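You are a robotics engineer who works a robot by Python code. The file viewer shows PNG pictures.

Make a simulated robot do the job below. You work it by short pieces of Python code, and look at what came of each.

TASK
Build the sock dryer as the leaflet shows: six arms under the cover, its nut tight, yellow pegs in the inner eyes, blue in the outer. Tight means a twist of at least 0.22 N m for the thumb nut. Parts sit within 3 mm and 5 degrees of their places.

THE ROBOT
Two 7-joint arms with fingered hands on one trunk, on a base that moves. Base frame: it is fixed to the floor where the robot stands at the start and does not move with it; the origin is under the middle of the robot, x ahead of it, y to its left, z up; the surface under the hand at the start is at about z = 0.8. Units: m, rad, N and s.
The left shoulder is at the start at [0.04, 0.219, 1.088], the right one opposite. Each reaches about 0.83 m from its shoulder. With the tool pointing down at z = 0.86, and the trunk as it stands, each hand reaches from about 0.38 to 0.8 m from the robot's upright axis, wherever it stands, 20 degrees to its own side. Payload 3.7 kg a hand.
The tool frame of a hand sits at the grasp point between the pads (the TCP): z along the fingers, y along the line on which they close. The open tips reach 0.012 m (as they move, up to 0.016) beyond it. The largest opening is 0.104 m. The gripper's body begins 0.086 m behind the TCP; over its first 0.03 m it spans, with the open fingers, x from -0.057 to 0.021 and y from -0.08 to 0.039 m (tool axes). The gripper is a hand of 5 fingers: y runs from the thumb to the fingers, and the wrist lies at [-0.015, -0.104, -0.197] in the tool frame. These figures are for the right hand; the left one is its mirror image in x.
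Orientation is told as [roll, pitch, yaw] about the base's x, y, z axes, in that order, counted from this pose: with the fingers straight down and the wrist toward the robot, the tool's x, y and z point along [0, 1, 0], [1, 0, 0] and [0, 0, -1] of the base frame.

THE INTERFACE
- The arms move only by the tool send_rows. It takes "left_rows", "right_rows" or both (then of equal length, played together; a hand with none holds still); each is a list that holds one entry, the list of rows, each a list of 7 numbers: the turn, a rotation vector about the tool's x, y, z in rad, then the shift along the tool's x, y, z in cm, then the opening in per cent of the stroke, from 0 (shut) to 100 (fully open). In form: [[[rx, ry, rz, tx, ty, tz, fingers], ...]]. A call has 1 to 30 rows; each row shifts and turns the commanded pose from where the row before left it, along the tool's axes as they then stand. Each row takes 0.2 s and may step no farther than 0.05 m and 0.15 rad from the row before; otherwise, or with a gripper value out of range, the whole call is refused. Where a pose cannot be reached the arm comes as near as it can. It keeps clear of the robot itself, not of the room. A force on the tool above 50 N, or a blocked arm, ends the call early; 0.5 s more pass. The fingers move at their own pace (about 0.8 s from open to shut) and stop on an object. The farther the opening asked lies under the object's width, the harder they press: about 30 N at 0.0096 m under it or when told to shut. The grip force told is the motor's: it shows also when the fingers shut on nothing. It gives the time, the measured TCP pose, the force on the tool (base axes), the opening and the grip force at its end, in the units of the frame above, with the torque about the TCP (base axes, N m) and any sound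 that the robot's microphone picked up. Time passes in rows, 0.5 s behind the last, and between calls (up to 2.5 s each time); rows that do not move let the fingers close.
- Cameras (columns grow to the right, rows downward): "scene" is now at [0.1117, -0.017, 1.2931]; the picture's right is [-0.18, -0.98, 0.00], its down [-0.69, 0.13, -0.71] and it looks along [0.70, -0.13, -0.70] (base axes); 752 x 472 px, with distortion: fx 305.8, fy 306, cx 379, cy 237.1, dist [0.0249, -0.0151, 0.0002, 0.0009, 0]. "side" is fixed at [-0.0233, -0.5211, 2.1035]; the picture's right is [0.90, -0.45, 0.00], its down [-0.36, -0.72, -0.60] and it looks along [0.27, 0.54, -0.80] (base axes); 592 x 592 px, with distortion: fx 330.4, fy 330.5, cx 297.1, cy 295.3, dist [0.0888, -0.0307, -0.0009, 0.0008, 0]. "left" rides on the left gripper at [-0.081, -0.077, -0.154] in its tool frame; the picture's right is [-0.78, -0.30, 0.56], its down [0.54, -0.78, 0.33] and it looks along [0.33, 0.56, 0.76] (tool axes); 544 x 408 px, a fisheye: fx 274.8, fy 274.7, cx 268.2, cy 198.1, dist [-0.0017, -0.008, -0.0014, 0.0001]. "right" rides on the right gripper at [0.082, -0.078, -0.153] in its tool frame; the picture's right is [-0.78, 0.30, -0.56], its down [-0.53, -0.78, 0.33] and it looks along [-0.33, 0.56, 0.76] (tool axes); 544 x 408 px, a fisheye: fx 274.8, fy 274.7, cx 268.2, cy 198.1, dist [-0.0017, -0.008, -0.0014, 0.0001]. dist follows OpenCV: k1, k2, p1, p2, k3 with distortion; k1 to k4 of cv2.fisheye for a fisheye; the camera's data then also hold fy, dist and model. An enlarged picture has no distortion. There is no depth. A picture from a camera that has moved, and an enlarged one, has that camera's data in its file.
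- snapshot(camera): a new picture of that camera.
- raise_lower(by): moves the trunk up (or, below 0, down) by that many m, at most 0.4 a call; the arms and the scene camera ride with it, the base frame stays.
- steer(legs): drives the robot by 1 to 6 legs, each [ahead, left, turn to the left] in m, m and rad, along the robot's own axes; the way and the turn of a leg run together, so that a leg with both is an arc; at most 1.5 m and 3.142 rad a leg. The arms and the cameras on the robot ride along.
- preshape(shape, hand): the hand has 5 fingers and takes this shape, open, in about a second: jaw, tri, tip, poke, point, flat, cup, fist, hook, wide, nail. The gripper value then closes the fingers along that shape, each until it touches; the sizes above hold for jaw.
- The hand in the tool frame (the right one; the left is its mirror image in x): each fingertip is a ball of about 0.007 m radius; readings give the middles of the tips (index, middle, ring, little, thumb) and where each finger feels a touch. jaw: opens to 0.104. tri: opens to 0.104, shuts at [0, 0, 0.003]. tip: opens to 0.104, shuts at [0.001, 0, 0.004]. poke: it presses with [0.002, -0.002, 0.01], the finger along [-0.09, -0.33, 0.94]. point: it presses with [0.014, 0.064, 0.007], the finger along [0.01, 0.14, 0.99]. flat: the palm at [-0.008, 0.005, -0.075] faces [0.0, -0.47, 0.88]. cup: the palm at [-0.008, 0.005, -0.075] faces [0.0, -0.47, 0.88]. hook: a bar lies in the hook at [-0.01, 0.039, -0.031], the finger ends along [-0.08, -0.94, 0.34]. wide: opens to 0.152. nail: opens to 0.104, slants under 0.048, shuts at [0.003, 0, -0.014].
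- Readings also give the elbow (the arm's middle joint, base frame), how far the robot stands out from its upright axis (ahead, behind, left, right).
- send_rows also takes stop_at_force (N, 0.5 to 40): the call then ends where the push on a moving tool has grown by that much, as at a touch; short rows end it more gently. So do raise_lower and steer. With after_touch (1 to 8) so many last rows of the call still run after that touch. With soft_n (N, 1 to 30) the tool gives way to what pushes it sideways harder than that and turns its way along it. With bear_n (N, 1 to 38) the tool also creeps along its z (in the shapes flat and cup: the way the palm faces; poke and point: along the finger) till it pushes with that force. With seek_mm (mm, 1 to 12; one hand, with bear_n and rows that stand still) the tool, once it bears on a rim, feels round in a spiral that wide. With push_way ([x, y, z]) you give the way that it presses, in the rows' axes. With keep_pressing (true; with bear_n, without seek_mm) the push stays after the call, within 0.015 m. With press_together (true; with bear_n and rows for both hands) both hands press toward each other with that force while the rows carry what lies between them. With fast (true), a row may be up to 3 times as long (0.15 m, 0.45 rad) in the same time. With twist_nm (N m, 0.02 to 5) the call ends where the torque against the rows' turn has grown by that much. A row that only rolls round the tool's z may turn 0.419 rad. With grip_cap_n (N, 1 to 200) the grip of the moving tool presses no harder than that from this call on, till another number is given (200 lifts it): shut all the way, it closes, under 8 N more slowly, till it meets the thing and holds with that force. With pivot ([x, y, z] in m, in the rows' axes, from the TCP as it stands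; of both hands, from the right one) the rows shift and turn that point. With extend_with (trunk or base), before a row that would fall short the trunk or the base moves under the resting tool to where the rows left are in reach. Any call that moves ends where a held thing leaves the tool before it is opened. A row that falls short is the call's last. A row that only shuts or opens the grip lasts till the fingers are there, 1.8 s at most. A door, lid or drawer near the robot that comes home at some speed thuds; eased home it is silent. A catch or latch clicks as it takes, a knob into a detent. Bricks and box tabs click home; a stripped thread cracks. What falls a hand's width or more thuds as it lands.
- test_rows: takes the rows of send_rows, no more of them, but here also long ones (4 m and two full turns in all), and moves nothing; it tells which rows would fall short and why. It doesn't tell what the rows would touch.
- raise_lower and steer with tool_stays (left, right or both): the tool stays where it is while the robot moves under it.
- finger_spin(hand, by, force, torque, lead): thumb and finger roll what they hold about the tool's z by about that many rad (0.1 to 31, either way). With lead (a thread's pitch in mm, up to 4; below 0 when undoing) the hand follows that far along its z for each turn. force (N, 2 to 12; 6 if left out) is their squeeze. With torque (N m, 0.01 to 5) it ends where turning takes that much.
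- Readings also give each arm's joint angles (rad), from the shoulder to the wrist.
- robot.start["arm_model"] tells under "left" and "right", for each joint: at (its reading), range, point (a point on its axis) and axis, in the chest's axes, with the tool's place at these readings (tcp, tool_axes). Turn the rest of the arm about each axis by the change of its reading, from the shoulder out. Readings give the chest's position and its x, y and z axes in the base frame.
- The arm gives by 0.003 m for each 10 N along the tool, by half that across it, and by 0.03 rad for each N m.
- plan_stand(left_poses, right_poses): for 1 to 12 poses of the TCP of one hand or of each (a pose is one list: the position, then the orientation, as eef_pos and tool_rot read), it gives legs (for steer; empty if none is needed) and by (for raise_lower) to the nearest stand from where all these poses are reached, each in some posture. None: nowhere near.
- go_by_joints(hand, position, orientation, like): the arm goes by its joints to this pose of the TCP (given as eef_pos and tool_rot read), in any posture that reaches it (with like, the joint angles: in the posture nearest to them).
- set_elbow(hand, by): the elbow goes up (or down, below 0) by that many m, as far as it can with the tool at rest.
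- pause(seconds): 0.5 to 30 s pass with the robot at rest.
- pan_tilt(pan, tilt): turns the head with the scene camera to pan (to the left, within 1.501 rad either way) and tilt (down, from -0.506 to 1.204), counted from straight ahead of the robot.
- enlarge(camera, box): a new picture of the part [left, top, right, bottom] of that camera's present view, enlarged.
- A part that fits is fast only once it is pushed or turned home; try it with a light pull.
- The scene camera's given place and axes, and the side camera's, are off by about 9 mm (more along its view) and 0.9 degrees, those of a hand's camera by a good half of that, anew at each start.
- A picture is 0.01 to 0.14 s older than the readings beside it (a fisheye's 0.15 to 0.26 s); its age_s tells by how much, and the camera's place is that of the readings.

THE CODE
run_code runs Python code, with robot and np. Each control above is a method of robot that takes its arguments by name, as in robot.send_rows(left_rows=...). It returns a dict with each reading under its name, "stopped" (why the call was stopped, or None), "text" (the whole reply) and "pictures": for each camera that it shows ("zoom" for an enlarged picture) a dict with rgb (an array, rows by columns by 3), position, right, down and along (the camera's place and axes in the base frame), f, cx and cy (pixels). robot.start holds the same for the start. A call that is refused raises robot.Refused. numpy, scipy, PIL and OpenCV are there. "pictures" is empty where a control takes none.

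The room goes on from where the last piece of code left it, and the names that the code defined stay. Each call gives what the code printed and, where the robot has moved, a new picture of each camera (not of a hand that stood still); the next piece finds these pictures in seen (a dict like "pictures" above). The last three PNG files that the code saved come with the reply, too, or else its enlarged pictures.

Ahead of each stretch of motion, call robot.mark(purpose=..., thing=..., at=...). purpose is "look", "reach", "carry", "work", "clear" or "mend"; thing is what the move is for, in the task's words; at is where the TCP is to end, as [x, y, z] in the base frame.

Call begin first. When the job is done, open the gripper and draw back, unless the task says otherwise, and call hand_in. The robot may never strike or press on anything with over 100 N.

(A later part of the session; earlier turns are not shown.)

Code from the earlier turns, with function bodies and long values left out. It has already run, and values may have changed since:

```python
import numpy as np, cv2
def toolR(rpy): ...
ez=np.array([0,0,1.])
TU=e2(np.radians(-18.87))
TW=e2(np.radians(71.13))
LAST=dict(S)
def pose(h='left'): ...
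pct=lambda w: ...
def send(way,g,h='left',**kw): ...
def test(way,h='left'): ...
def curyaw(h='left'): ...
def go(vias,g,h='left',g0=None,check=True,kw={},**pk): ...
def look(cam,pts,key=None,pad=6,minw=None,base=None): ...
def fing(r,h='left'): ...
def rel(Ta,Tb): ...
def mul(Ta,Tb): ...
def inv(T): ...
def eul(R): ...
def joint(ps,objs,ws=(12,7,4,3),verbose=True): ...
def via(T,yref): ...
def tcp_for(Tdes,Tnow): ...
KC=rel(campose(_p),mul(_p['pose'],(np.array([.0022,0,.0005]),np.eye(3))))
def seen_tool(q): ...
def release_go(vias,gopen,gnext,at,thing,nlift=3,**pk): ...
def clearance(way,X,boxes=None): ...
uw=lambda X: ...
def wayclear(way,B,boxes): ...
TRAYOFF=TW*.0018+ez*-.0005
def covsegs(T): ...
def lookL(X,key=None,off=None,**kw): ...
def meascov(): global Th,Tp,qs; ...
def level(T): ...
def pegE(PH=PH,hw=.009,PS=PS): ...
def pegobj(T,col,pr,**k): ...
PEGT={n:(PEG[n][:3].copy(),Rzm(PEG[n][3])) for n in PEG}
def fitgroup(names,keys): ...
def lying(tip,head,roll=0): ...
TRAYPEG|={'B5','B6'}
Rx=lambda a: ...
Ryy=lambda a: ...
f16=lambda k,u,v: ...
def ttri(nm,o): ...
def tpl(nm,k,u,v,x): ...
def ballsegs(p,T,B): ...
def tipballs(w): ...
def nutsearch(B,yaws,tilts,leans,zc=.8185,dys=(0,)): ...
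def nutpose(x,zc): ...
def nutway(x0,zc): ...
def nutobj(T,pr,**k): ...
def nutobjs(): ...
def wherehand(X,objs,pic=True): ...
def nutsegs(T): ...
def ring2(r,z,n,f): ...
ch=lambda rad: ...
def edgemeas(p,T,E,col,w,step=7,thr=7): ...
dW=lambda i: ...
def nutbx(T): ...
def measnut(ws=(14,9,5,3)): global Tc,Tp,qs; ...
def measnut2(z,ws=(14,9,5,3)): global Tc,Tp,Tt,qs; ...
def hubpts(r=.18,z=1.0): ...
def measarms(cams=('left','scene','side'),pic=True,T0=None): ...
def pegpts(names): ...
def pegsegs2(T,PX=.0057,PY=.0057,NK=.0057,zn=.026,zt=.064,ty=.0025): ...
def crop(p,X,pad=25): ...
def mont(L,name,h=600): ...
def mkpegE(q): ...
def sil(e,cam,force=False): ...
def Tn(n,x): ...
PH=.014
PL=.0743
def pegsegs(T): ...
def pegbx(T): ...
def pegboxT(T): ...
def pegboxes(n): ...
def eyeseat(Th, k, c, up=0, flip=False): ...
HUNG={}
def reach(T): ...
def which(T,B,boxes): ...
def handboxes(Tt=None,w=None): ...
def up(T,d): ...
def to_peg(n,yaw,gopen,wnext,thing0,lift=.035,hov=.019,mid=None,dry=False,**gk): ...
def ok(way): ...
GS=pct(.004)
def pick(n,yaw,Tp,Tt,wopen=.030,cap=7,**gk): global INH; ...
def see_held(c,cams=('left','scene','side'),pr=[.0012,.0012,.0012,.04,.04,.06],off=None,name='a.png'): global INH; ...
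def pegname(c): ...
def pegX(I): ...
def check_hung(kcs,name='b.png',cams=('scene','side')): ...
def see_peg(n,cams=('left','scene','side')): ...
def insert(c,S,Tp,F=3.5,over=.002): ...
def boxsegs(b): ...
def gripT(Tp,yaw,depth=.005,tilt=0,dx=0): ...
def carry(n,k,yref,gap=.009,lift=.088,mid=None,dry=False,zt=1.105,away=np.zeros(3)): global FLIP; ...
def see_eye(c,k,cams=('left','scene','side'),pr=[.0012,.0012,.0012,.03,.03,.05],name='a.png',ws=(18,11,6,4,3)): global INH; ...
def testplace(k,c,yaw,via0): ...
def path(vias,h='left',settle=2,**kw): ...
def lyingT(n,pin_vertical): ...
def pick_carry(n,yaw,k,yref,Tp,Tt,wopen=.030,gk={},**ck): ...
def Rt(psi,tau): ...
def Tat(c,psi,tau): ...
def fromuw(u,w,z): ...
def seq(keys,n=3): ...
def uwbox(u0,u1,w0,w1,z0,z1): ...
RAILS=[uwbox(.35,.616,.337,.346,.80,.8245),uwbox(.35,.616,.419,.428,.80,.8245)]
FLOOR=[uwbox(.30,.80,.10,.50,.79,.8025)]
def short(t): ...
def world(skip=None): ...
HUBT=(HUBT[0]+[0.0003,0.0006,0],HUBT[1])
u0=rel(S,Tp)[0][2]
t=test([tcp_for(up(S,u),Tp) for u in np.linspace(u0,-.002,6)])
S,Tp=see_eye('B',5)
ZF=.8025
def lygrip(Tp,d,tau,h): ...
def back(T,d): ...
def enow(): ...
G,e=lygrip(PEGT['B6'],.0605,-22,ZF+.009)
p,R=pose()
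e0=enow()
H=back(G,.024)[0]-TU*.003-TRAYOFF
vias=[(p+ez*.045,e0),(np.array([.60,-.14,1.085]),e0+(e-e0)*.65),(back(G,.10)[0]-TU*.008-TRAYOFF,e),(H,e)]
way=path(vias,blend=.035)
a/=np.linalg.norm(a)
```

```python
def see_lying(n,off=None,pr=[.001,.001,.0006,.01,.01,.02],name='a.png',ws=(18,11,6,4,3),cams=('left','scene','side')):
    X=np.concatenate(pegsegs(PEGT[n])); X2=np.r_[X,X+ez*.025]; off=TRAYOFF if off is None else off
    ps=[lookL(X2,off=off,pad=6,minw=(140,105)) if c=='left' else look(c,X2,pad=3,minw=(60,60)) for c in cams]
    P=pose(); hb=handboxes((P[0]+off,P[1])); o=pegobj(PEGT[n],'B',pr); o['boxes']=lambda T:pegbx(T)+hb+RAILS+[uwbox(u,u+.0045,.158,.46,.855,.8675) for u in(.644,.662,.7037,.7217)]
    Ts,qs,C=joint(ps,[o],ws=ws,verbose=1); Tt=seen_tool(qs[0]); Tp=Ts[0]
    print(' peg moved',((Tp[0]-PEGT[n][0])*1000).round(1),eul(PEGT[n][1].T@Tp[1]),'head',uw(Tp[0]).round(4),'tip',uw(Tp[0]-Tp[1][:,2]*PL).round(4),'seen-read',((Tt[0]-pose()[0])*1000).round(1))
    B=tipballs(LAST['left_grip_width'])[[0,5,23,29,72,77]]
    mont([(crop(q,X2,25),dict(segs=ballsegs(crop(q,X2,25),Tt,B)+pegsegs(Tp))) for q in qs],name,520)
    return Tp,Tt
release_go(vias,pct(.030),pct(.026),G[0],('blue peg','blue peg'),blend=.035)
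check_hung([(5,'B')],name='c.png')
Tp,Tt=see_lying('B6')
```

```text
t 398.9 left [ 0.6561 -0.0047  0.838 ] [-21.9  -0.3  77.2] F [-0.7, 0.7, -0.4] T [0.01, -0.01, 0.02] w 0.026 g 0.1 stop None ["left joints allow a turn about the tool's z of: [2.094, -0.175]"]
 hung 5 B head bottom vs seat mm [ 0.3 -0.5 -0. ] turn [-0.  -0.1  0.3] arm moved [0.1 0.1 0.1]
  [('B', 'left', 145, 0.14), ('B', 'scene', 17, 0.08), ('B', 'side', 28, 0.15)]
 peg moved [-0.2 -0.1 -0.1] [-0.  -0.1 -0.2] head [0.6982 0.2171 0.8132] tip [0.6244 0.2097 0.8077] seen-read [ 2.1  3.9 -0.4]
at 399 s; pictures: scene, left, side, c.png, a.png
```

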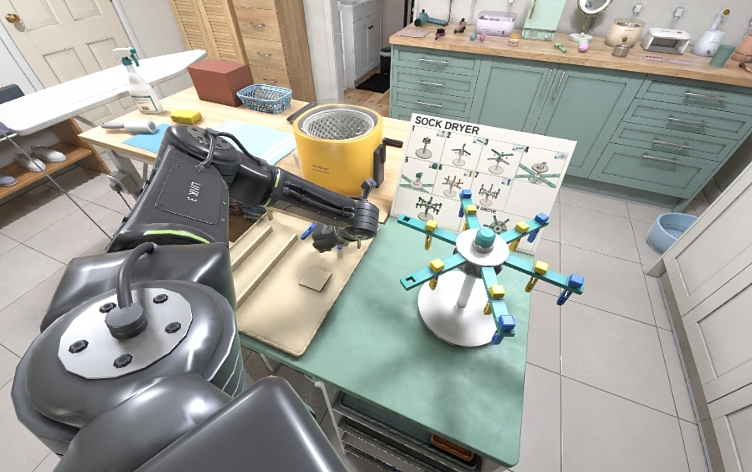

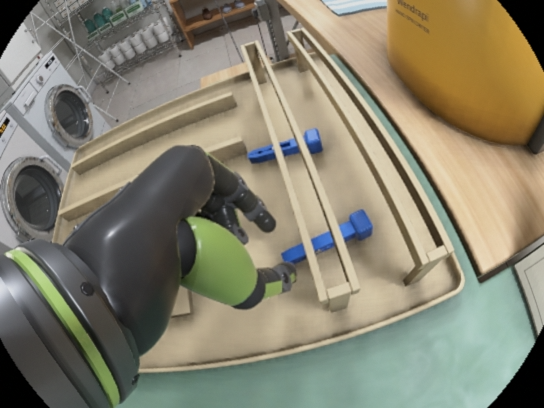

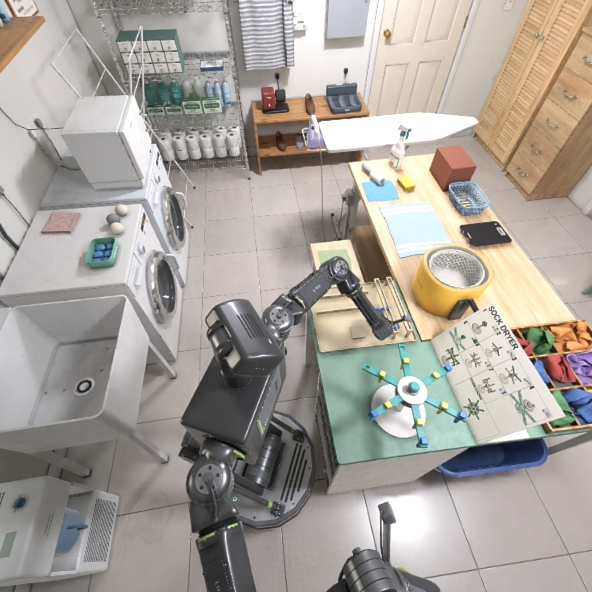

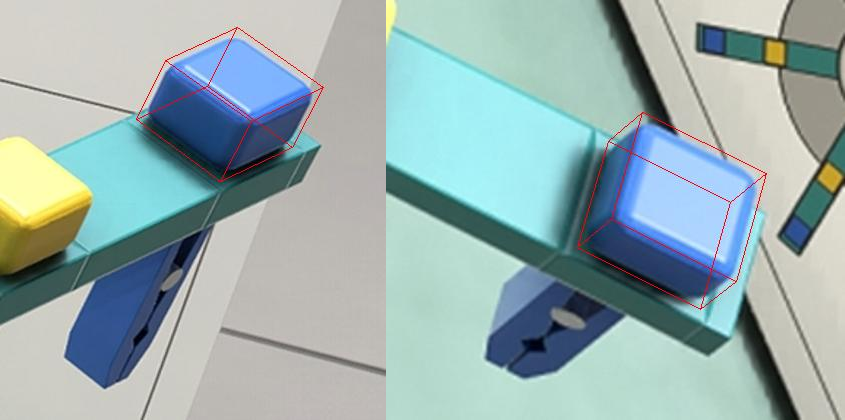

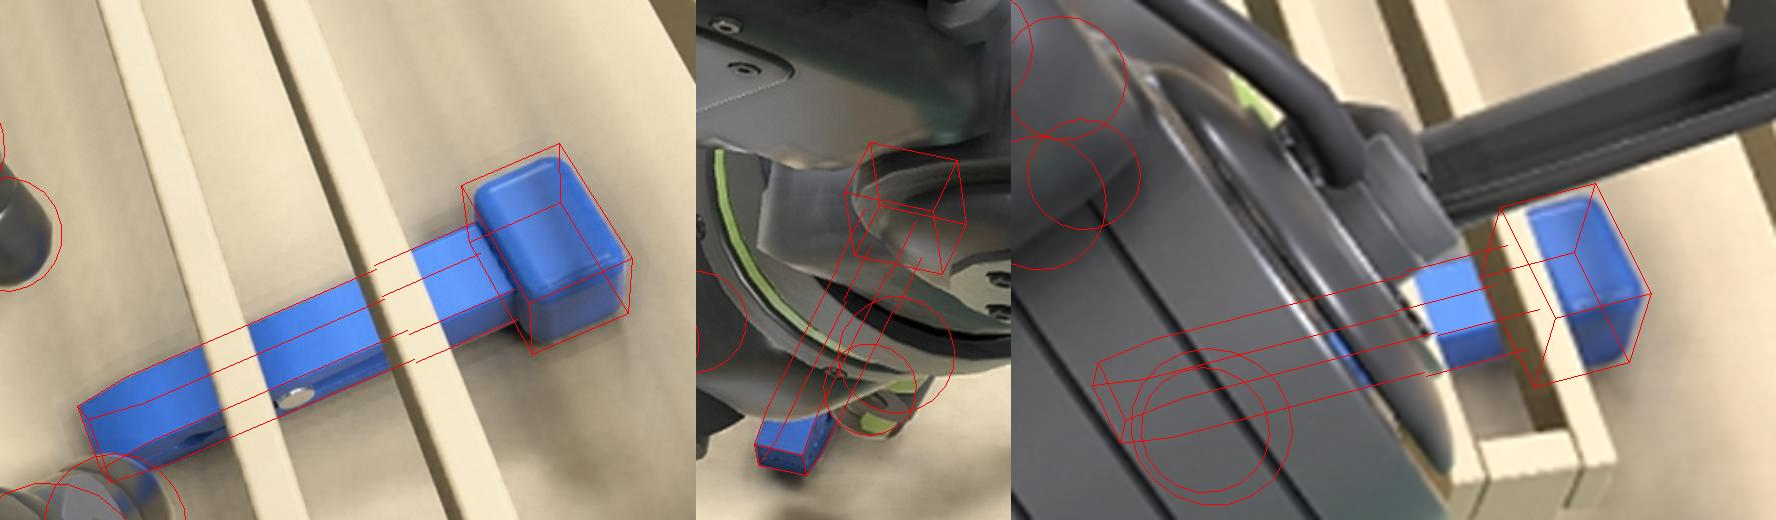

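```python
def grasp_ax(G,Tt,wopen,cap=7,fr=(.25,.6,.88,1,1),**kw):
    T=tcp_for(G,Tt); p0,_=pose(); D=(T[0]-p0)@T[1][:,2]; print(' side correction',((T[1].T@(T[0]-p0))*1000).round(1))
    way=[back(T,D*(1-s)) for s in fr]+[T]
    r=send(way,[pct(wopen)]*len(fr)+[GS],grip_cap_n=cap,**kw); fing(r); return r
PEGT['B6']=Tp
G,e=lygrip(Tp,.0605,-22,ZF+.009)
Tt2=(Tt[0]-ez*.0007,Tt[1]); off=Tt2[0]-pose()[0]
GS=pct(0.0)
robot.mark(purpose="reach",thing="blue peg",at=[float(v) for v in G[0]])
r=grasp_ax(G,Tt2,.026,stop_at_force=5)
Tp,Tt=see_lying('B6',off=off,pr=[.0015,.0015,.001,.03,.03,.05]); INH=rel(Tt,Tp); print('grip point in peg frame',(rel(Tp,mul(Tt,(np.array([0,0,.0038]),np.eye(3))))[0]*1000).round(1))
```

```text
side correction [-4.3 -2.5 25.3]
t 401.6 left [ 0.669  -0.0101  0.8177] [-22.    0.2  77.2] F [-0.7, -1.8, 2.0] T [-0.03, 0.0, -0.03] w 0.0074 g 7.0 stop None ["left joints allow a turn about the tool's z of: [2.094, -0.349]"]
['left_fingertips: [[-0.0009, 0.0095, 0.003], [0.0092, -0.0036, -0.0493], [0.0247, -0.0068, -0.057], [0.0369, -0.0081, -0.0633], [-0.0013, -0.0116, 0.003]]', 'left_touch: [[-0.001, 0.0051, 0.0044], -, -, -, [0.0009, -0.0075, 0.0064]]']
  [('B', 'left', 156, 0.32), ('B', 'scene', 7, 0.13), ('B', 'side', 7, 0.44)]
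 peg moved [ 0.8  1.5 -0.3] [-1.   2.8  0.1] head [0.6985 0.2188 0.8129] tip [0.6253 0.2078 0.8061] seen-read [ 2.2  2.1 -2. ]
grip point in peg frame [ -0.3   4.8 -59.8]
at 402 s; pictures: scene, left, side, a.png
```

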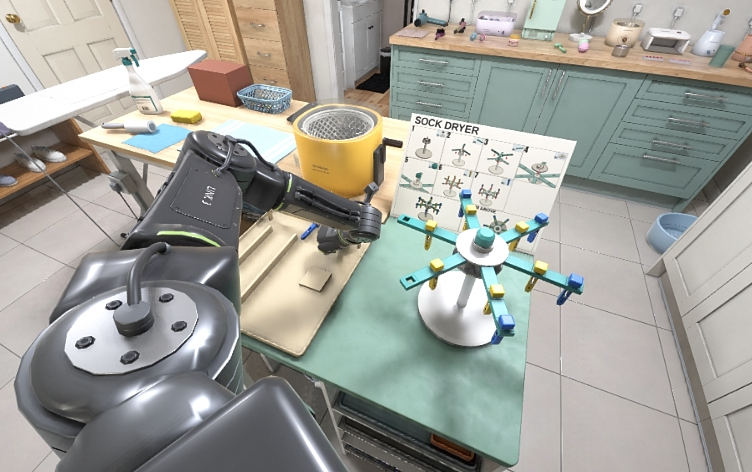

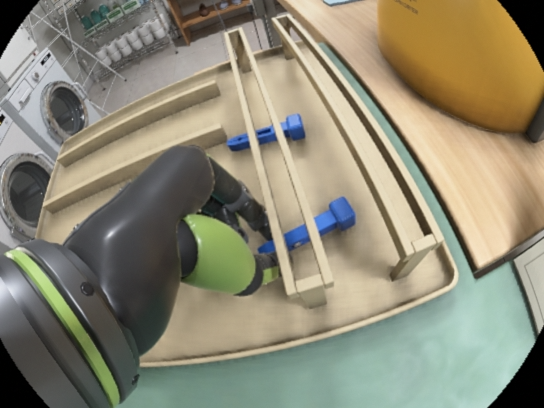

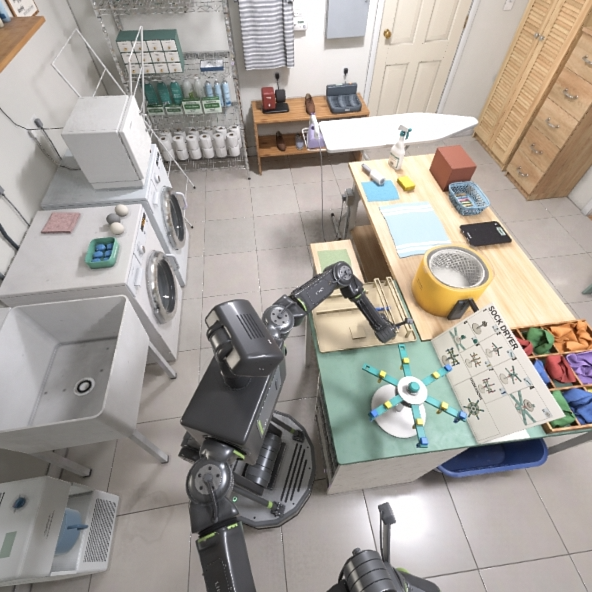

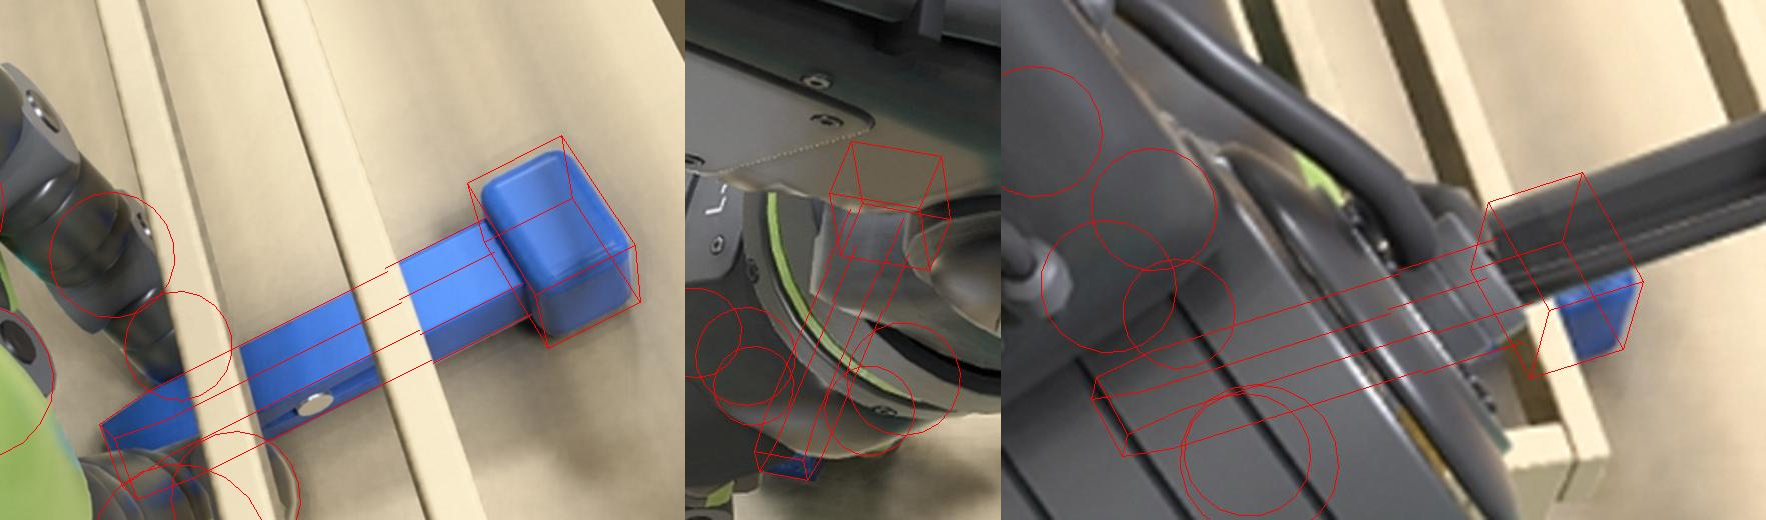

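```python
PEGT['B6']=Tp; OFF=Tt[0]-pose()[0]
p,R=pose(); e0=enow(); u0,w0,z0=uw(p+OFF); print(u0,w0,z0,e0)
a=Tp[1][:,2]; dpsi=-np.degrees(np.arctan2(a@TW,a@TU)); print(dpsi)
vias=[(fromuw(.585,.268,z0+.0007)-OFF,e0+[0,0,dpsi*.4]),(fromuw(.516,.286,z0+.0007)-OFF,e0+[0,0,dpsi])]
way=path(vias,v=.026,blend=.03); W=world('B6'); wt=[(q+OFF,R_) for q,R_ in way]
print(len(way),wayclear(wt,tipballs(.008),W),clearance(wt,pegX(INH),W),test(way))
robot.mark(purpose="work",thing="blue peg",at=[float(v) for v in vias[-1][0]])
r=go(vias,GS,v=.026,blend=.03); fing(r)
P=pose(); PEGT['B6']=mul((P[0]+OFF,P[1]),INH)
Tp,Tt=see_lying('B6',off=OFF,pr=[.003,.003,.001,.03,.03,.1],ws=(30,18,11,6,4,3))
```

```text
0.6377491402541238 0.20955915454558025 0.8157412175332389 [-22.0016   0.2292  77.1774]
-8.532070378088935
10 [ 9 15 24 25 20 11 12 15 16 16] [32 34 32 32 29 28 32 36 37 37] every row is in reach
t 403.9 left [0.5791 0.1018 0.8176] [-22.1   0.2  68.4] F [0.5, -0.7, 2.6] T [-0.02, -0.02, 0.01] w 0.0058 g 3.5 stop None ["left joints allow a turn about the tool's z of: [1.92, 0.0]"]
['left_fingertips: [[-0.0014, 0.011, 0.0036], [0.0079, -0.0038, -0.054], [0.0255, -0.0061, -0.0629], [0.0354, -0.0069, -0.0674], [-0.0011, -0.0105, 0.0031]]', 'left_touch: [[-0.001, 0.0045, 0.0034], -, -, -, [0.0007, -0.0078, 0.0065]]']
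  [('B', 'left', 168, 0.24), ('B', 'side', 60, 0.2)]
 peg moved [-0.7 -3.  -0.4] [ 0.4 -3.8 -1.5] head [0.5782 0.2833 0.8126] tip [0.5044 0.2885 0.8059] seen-read [ 2.7  3.5 -2.7]
at 404 s; pictures: scene, left, side, a.png
```

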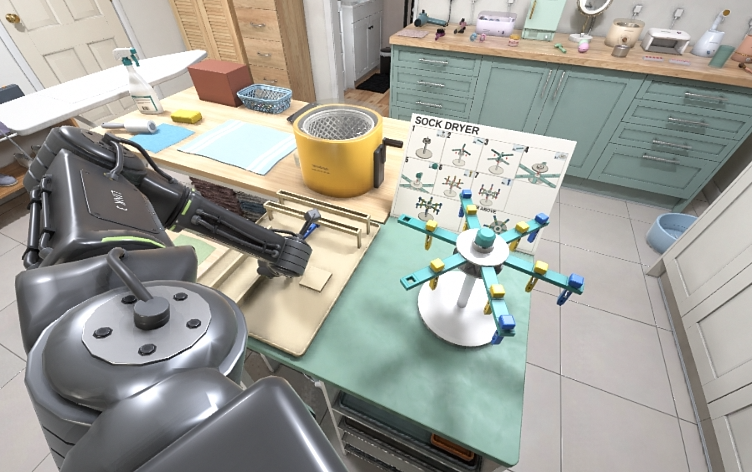

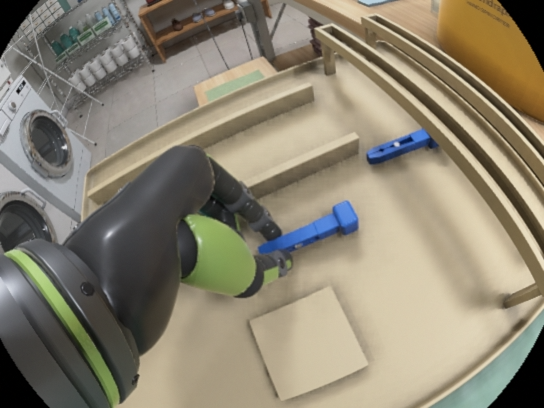

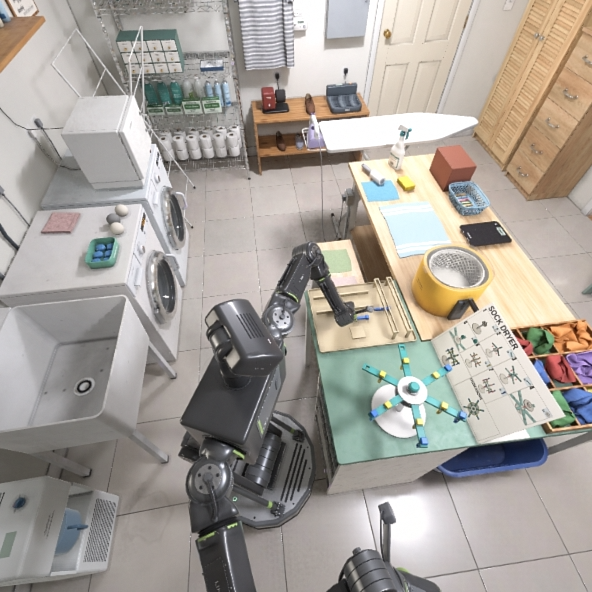

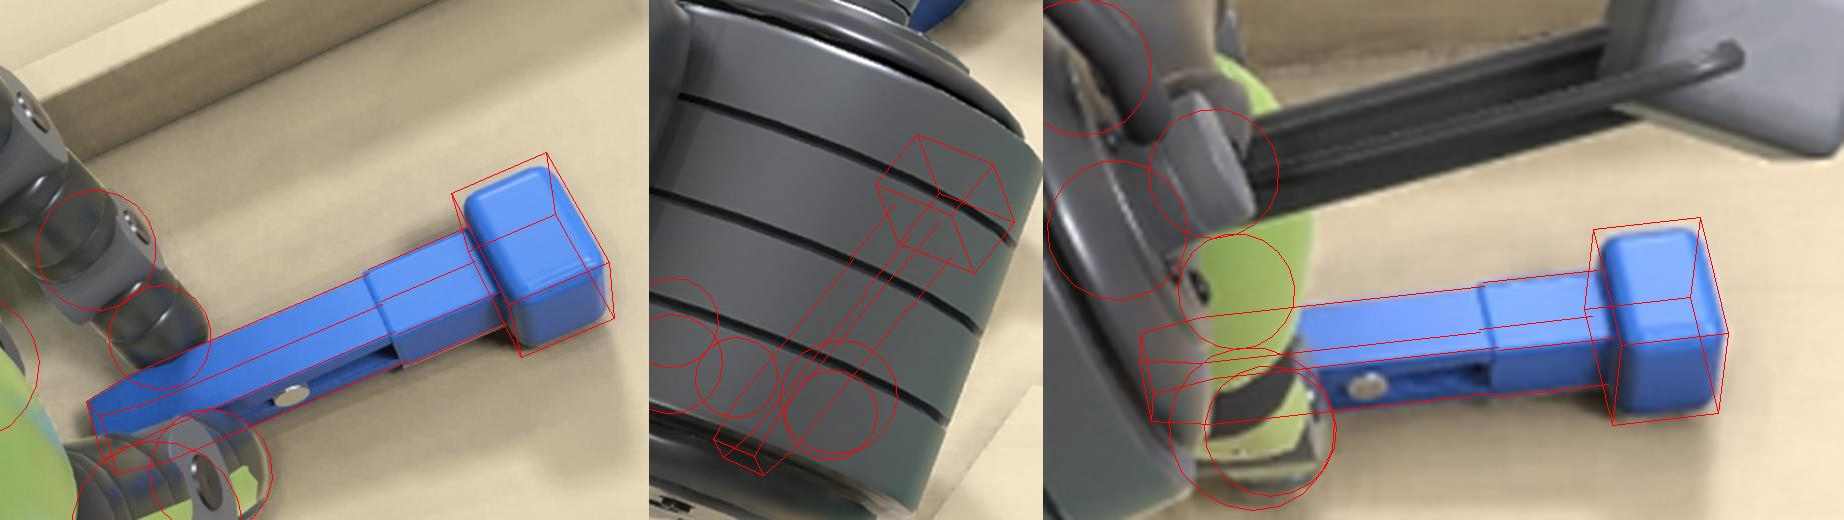

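```python
def to_head(n,beta=30,dry=False):
    G2,e2_=lygrip(PEGT[n],.0058,beta,ZF+.0112); p,R=pose(); e0=enow(); H=back(G2,.022)[0]-OFF
    vias=[(p+ez*.014,e0+(e2_-e0)*.1),(H,e2_)]
    way=path(vias,blend=.012); wt=[(q+OFF,R_) for q,R_ in way]
    print(e2_.round(1),len(way),wayclear(wt,tipballs(.032),world()),which(G2,tipballs(.032),world(n)),test(way+[(G2[0]-OFF,G2[1])]))
    if not dry: release_go(vias,pct(.032),pct(.032),G2[0],('blue peg','blue peg'),blend=.012)
PEGT['B6']=Tp; OFF=Tt[0]-pose()[0]
to_head('B6',dry=True)
```

```text
[30.   0.  67.1] 11 [ 7 11 13 13 12  8  8  9  9 10 10] (13, 'ball', 17, 'box', [0.72, 0.08, 0.86]) every row is in reach
at 404 s; pictures: scene, side
```

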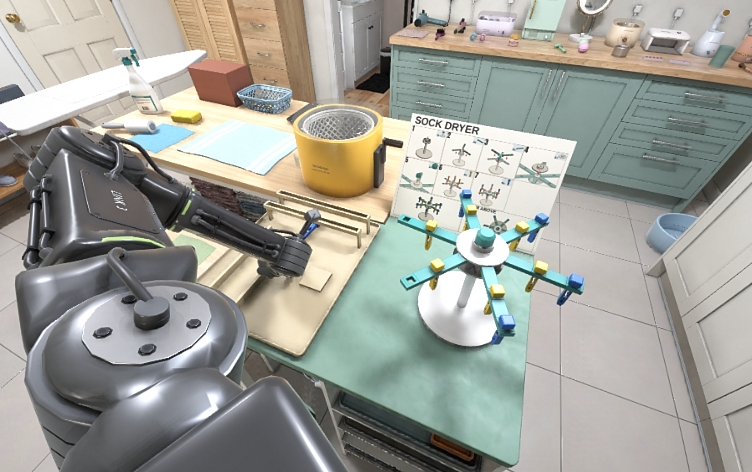

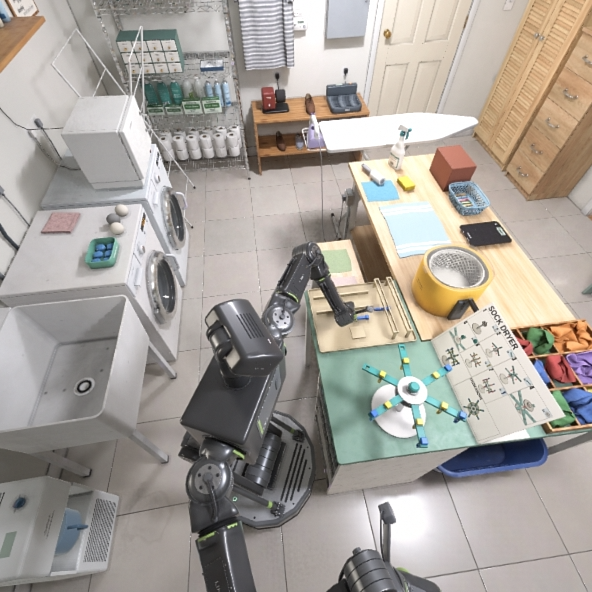

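```python
P=pose(); Tt=(P[0]+OFF,P[1]); B=tipballs(.008)
Cc=mul(Tt,inv(KC)); print(inv(KC))
X=np.array([Cc[0]+np.array([a,b,c])*.04 for a in(-1,1) for b in(-1,1) for c in(-1,1)])
CAMBOX=(Cc,np.array([-.017,-.017,-.03]),np.array([.017,.017,0.]))
ps=[look(c,X,pad=3) for c in('scene','side')]
mont([(crop(p,X),dict(segs=ballsegs(crop(p,X),Tt,B[-1:])+boxsegs(CAMBOX))) for p in ps],'a.png',700)
```

```text
(array([-0.0785, -0.0796, -0.1591]), array([[-0.7727,  0.5405,  0.3327],
       [-0.3042, -0.7755,  0.5533],
       [ 0.5571,  0.3263,  0.7637]]))
at 404 s; pictures: a.png
```

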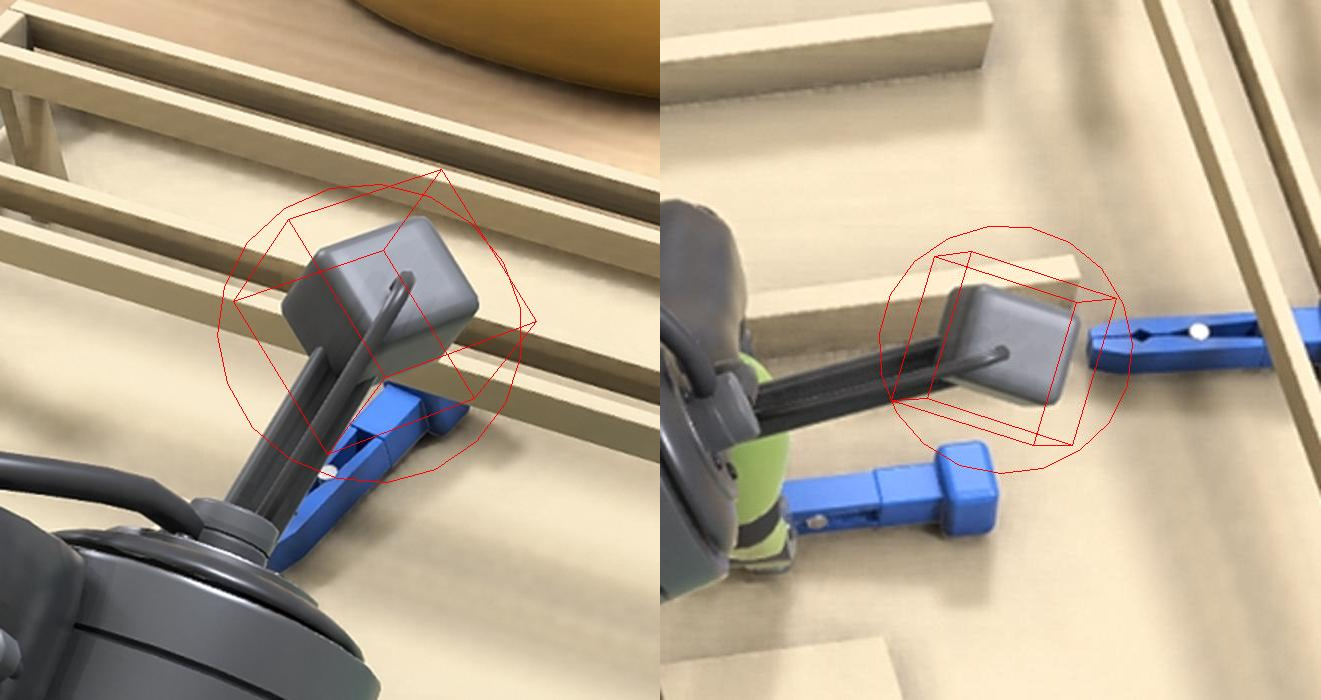

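```python
to_head('B6',beta=32)
Tp,Tt=see_lying('B6',off=OFF,pr=[.002,.002,.0006,.02,.02,.06],ws=(26,18,11,6,4,3))
```

```text
[32.   0.  67.1] 11 [ 7 11 13 13 12  8  8  8  9 10 10] (10, 'ball', 17, 'box', [0.72, 0.08, 0.86]) every row is in reach
t 407.6 left [0.6428 0.0753 0.839 ] [32.   0.1 67.1] F [0.0, -0.3, 0.4] T [0.0, 0.0, 0.02] w 0.0307 g 0.2 stop None ["left joints allow a turn about the tool's z of: [2.269, -0.349]"]
  [('B', 'left', 42, 0.17), ('B', 'scene', 124, 0.19), ('B', 'side', 39, 0.35)]
 peg moved [0.5 2.2 0.2] [ 0.5 -0.5 -0. ] head [0.5781 0.2855 0.8128] tip [0.5042 0.2913 0.8067] seen-read [ 3.9  5.2 -4.4]
at 408 s; pictures: scene, left, side, a.png
```

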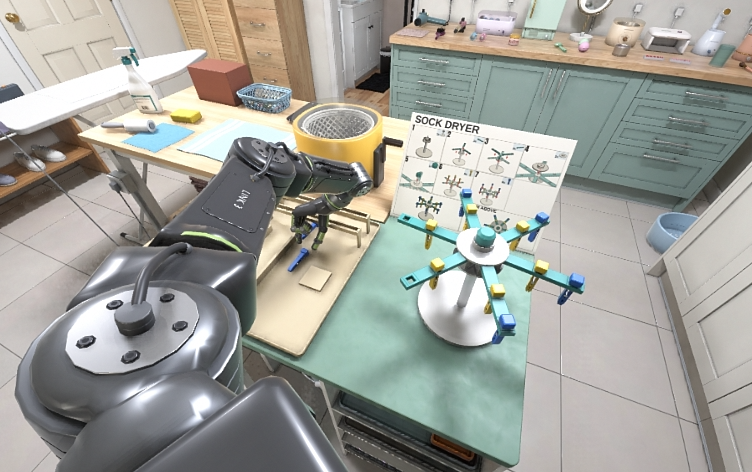

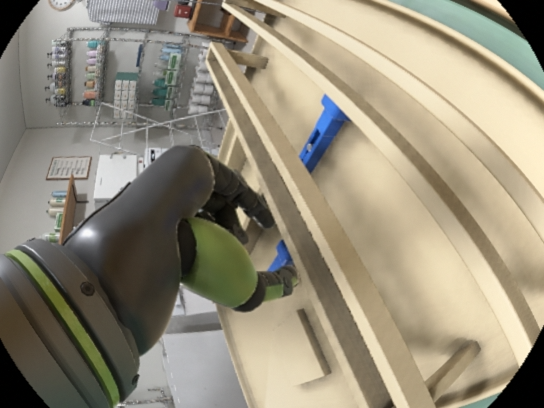

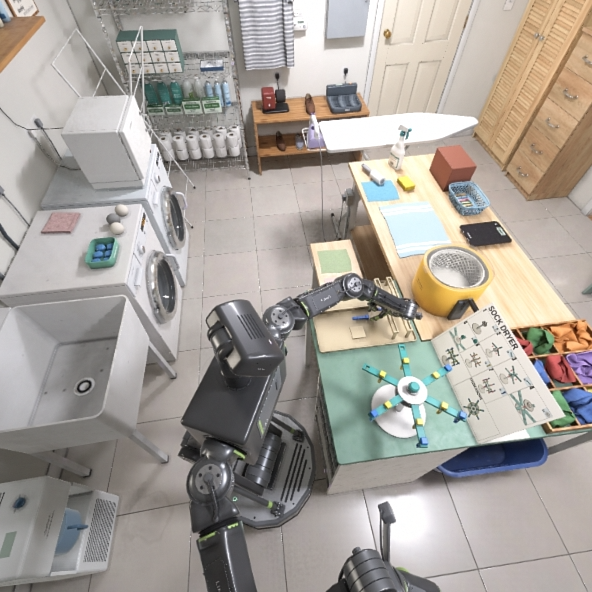

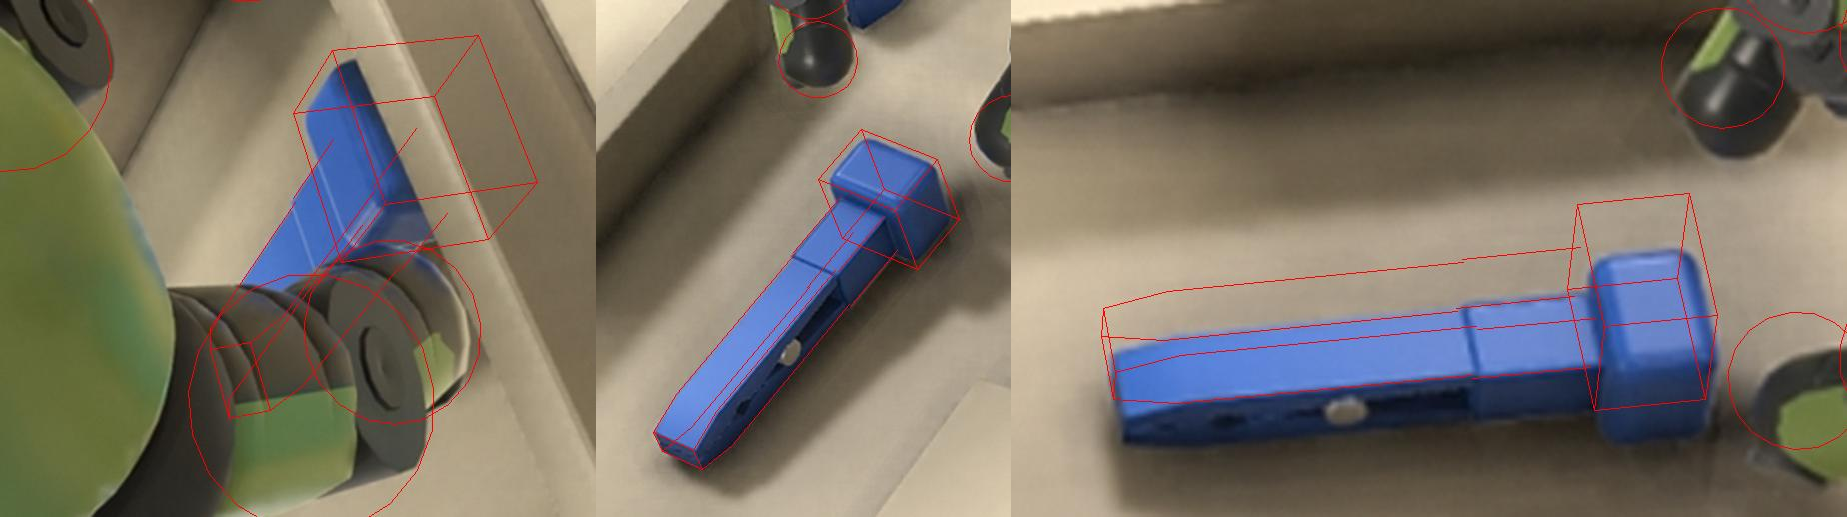

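```python
Tp,Tt=see_lying('B6',off=OFF,pr=[.001,.001,.0006,.02,.02,.03],ws=(14,9,6,4,3))
```

```text
[('B', 'left', 39, 0.29), ('B', 'scene', 124, 0.16), ('B', 'side', 85, 0.19)]
 peg moved [-0.1  0.2 -0. ] [ 0.6 -0.3 -0. ] head [0.5781 0.2834 0.8125] tip [0.5043 0.289  0.8066] seen-read [ 2.8  3.8 -5. ]
at 408 s; pictures: a.png
```

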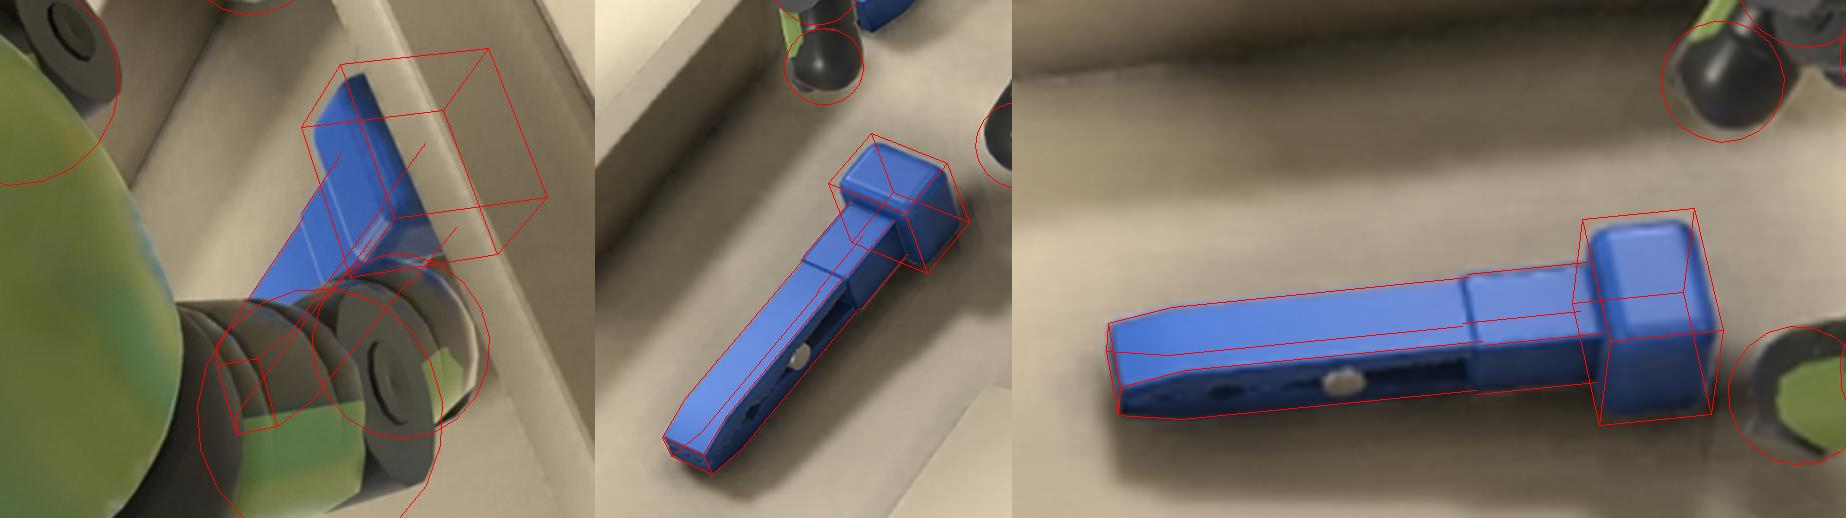

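```python
PEGT['B6']=Tp; OFF=Tt[0]-pose()[0]
G2,e2_=lygrip(Tp,.0058,32,ZF+.011)
robot.mark(purpose="reach",thing="blue peg",at=[float(v) for v in G2[0]])
r=grasp_ax(G2,Tt,.032,cap=10,stop_at_force=5)
Tp,Tt=see_lying('B6',off=OFF,pr=[.001,.001,.0006,.03,.03,.05],ws=(14,9,6,4,3)); INH=rel(Tt,Tp); print('grip point in peg frame',(rel(Tp,mul(Tt,(np.array([0,0,.0038]),np.eye(3))))[0]*1000).round(1))
```

```text
side correction [ 0.1 -0.8 20.5]
t 409.9 left [0.6327 0.0791 0.8215] [32.1  0.1 66.6] F [-0.1, -0.9, -1.0] T [0.06, 0.0, 0.01] w 0.0146 g 10.4 stop None ["left joints allow a turn about the tool's z of: [2.269, -0.349]"]
['left_fingertips: [[0.0006, 0.0128, 0.0037], [0.0086, -0.0035, -0.0484], [0.0251, -0.0069, -0.0574], [0.0361, -0.0081, -0.0646], [-0.0005, -0.0161, 0.0028]]', 'left_touch: [[-0.0002, 0.0093, 0.0041], -, -, -, [0.0005, -0.0104, 0.0029]]']
  [('B', 'scene', 110, 0.15), ('B', 'side', 77, 0.18)]
 peg moved [-0.1 -0.9 -0.2] [-0.1 -0.5 -0.1] head [0.5783 0.2825 0.8124] tip [0.5045 0.2888 0.8063] seen-read [ 3.7  4.3 -7.5]
grip point in peg frame [ 2.  -1.1 -5.4]
at 410 s; pictures: scene, left, side, a.png
```

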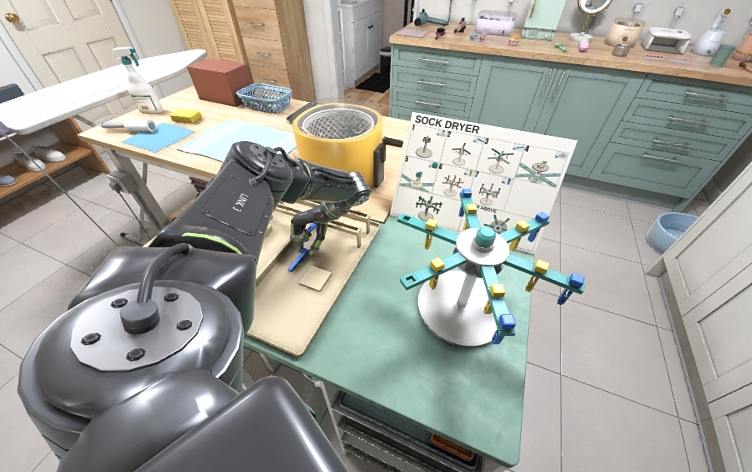

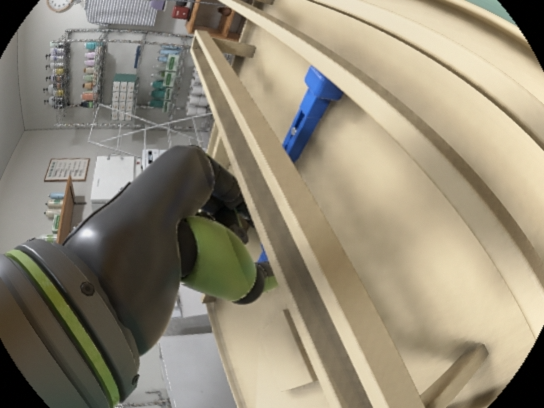

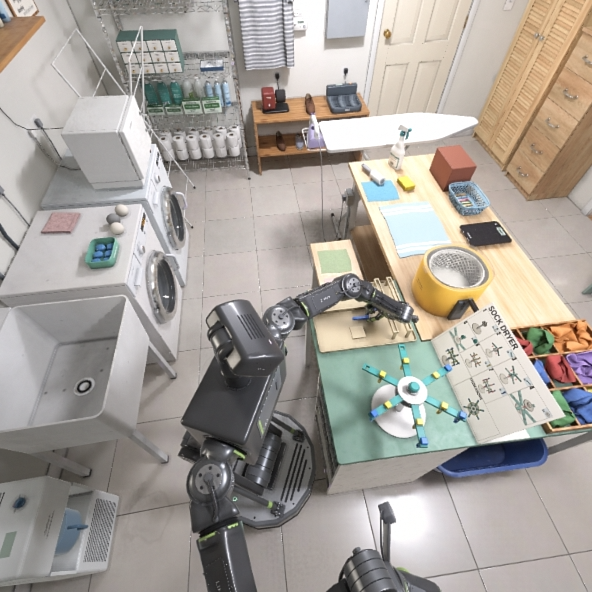

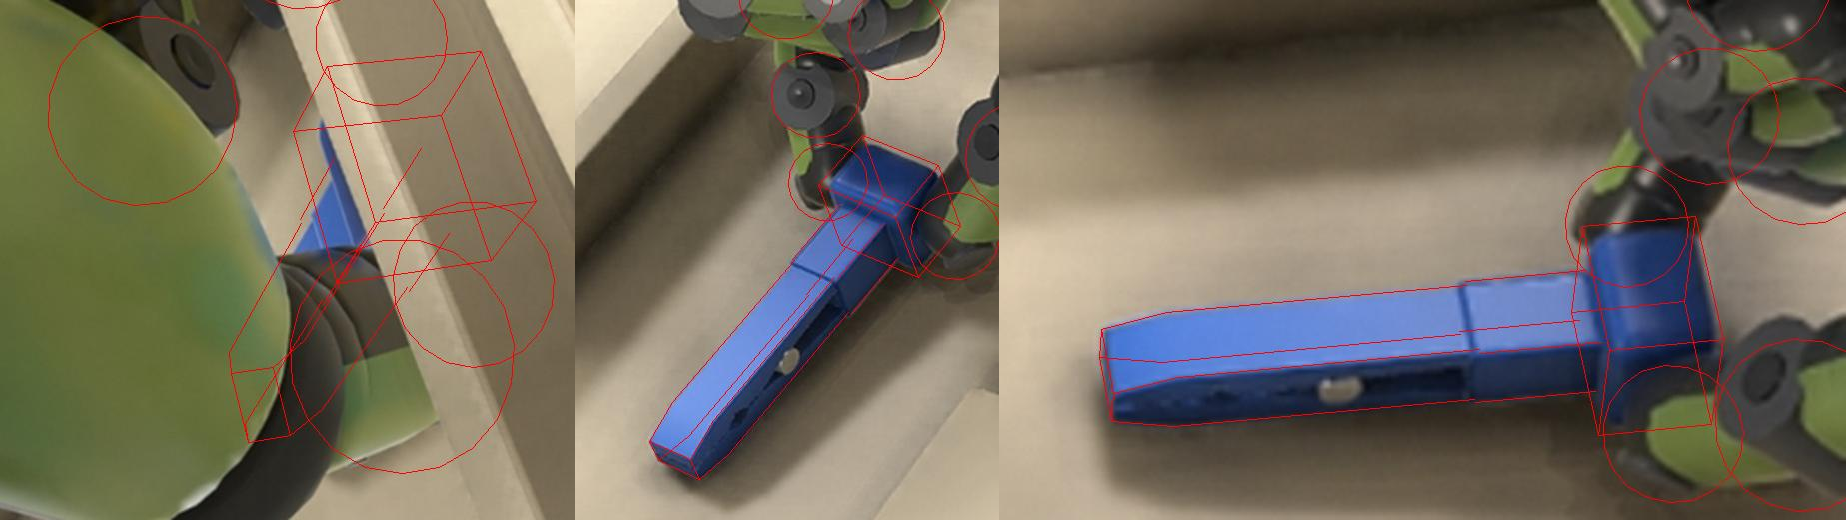

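```python
P=pose(); INH=rel((P[0]+OFF,P[1]),Tp); print(INH[0]*1000)
def carry_ly(n,k,yref,mid,f=.62,gap=.012,dry=False,lift=.055):
    global FLIP
    best=None
    for fl in(False,True):
        T=mul(eyeseat(HUBT,k,'B',PL-PH+gap,fl),inv(INH)); e=via(T,yref)[1]
        if best is None or abs(e[2]-yref)<abs(best[1][2]-yref): best=(T,e,fl)
    T,e,FLIP=best; p,R=pose(); e0=enow(); H=T[0]; m=np.array(mid)
    a=H-(H-m)*[1,1,0]*min(.5,.03/np.linalg.norm((H-m)[:2])); a[2]=H[2]+.02
    vias=[(p+ez*lift,e0+(e-e0)*[.12,0,.04]),(m,e0+(e-e0)*f),(a,e),(H,e)]
    way=path(vias,blend=.03,settle=3); W=world(n)+FLOOR; wt=[(q+OFF*max(0,1-i/8),R_) for i,(q,R_) in enumerate(way)]
    ch,cp=wayclear(wt,tipballs(.015),W),clearance(wt,pegX(INH),W); seat=mul(eyeseat(HUBT,k,'B',0,FLIP),inv(INH))
    print(len(way),'rows to',e.round(1),'hand',ch,'peg',cp,test(way+[up(seat,.03),seat]),which(seat,tipballs(.03),world(n)))
    if dry: return
    robot.mark(purpose="carry",thing="blue peg",at=[float(v) for v in seat[0]])
    r=go(vias,GS,blend=.03,settle=3); TRAYPEG.discard(n); fing(r); return r
for m in([.60,-.03,1.04],[.62,-.05,1.06]): carry_ly('B6',1,-27,m,dry=True)
```

```text
[-5.4173 -1.1793  1.4402]
23 rows to [-53.2   0.4 -25.2] hand [  8  20  44  58  66  75  87 100 115 130 126 116 104  95  88  85  85  87  77  71  71  71  71] peg [  5  14  36  55  64  73  86  99 113 119 124 116 104  93  79  60  41  30  17  12  12  12  12] every row is in reach (5, 'ball', 72, 'box', [0.55, -0.23, 1.0])
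23 rows to [-53.2   0.4 -25.2] hand [  8  20  44  57  64  74  87 103 120 124 116 110 101  94  90  88  88  88  77  71  71  71  71] peg [  5  14  36  56  62  72  86 101 110 116 118 112 101  92  76  58  42  30  17  12  12  12  12] every row is in reach (5, 'ball', 72, 'box', [0.55, -0.23, 1.0])
at 410 s; pictures: scene, side
```

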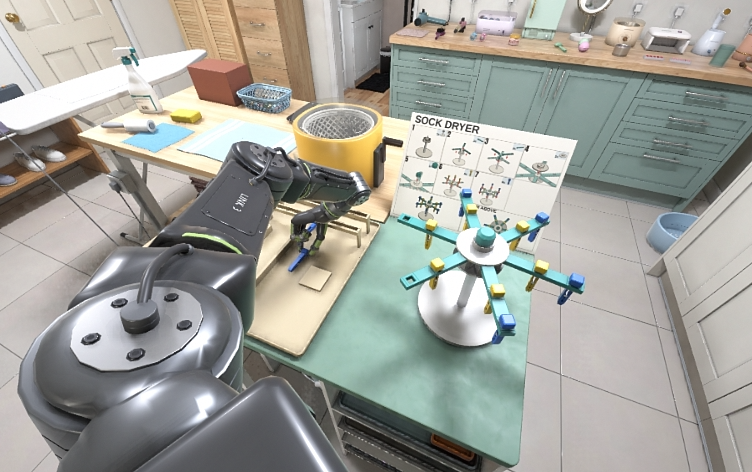

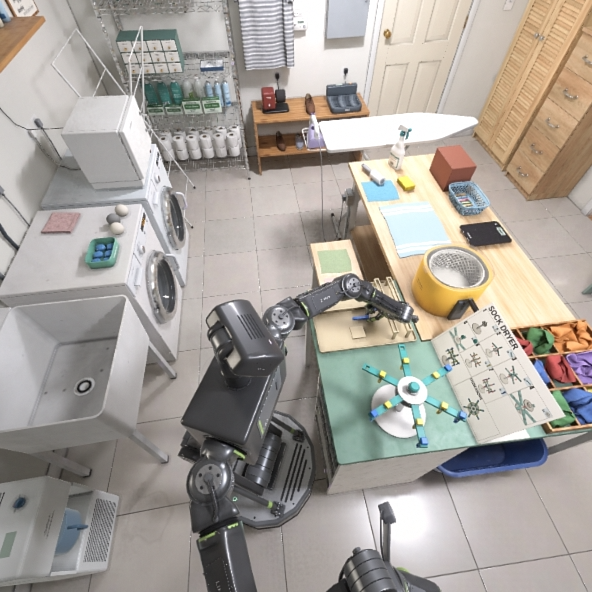

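```python
carry_ly('B6',1,-27,[.60,-.03,1.04])
S,Tp=see_eye('B',1,pr=[.002,.002,.002,.06,.06,.06],ws=(22,14,9,6,4,3))
```

```text
23 rows to [-53.2   0.4 -25.2] hand [  8  20  44  58  66  75  87 100 115 130 126 116 104  95  88  85  85  87  77  71  71  71  71] peg [  5  14  36  55  64  73  86  99 113 119 124 116 104  93  79  60  41  30  17  12  12  12  12] every row is in reach (5, 'ball', 72, 'box', [0.55, -0.23, 1.0])
t 414.6 left [ 0.5764 -0.1751  1.0824] [-52.9   0.3 -25.1] F [0.5, -0.6, -0.1] T [0.0, 0.01, -0.01] w 0.0151 g 9.3 stop None ["left joints allow a turn about the tool's z of: [0.0, -2.793]"]
['left_fingertips: [[0.0006, 0.0128, 0.0037], [0.0095, -0.0023, -0.0583], [0.0252, -0.0043, -0.0662], [0.0374, -0.006, -0.0709], [0.0002, -0.0143, 0.0036]]', 'left_touch: [[0.0008, 0.0088, 0.0037], -, -, -, [0.0002, -0.0097, 0.0026]]']
  [('B', 'left', 47, 0.13), ('T', 'left', 106, 0.3), ('B', 'scene', 106, 0.08), ('T', 'scene', 224, 0.11), ('B', 'side', 56, 0.12), ('T', 'side', 176, 0.17)]
 tip vs eye mm [ 2.1 -1.   7.9] turn [-0.1  0.2  1. ] | arm moved [0.3 0.6 0.1] | in hand [-4.6 -1.   1.4] [-0.5  0.3  1. ] seen-read [ 0.4  0.1 -0.2]
at 415 s; pictures: scene, left, side, a.png
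```

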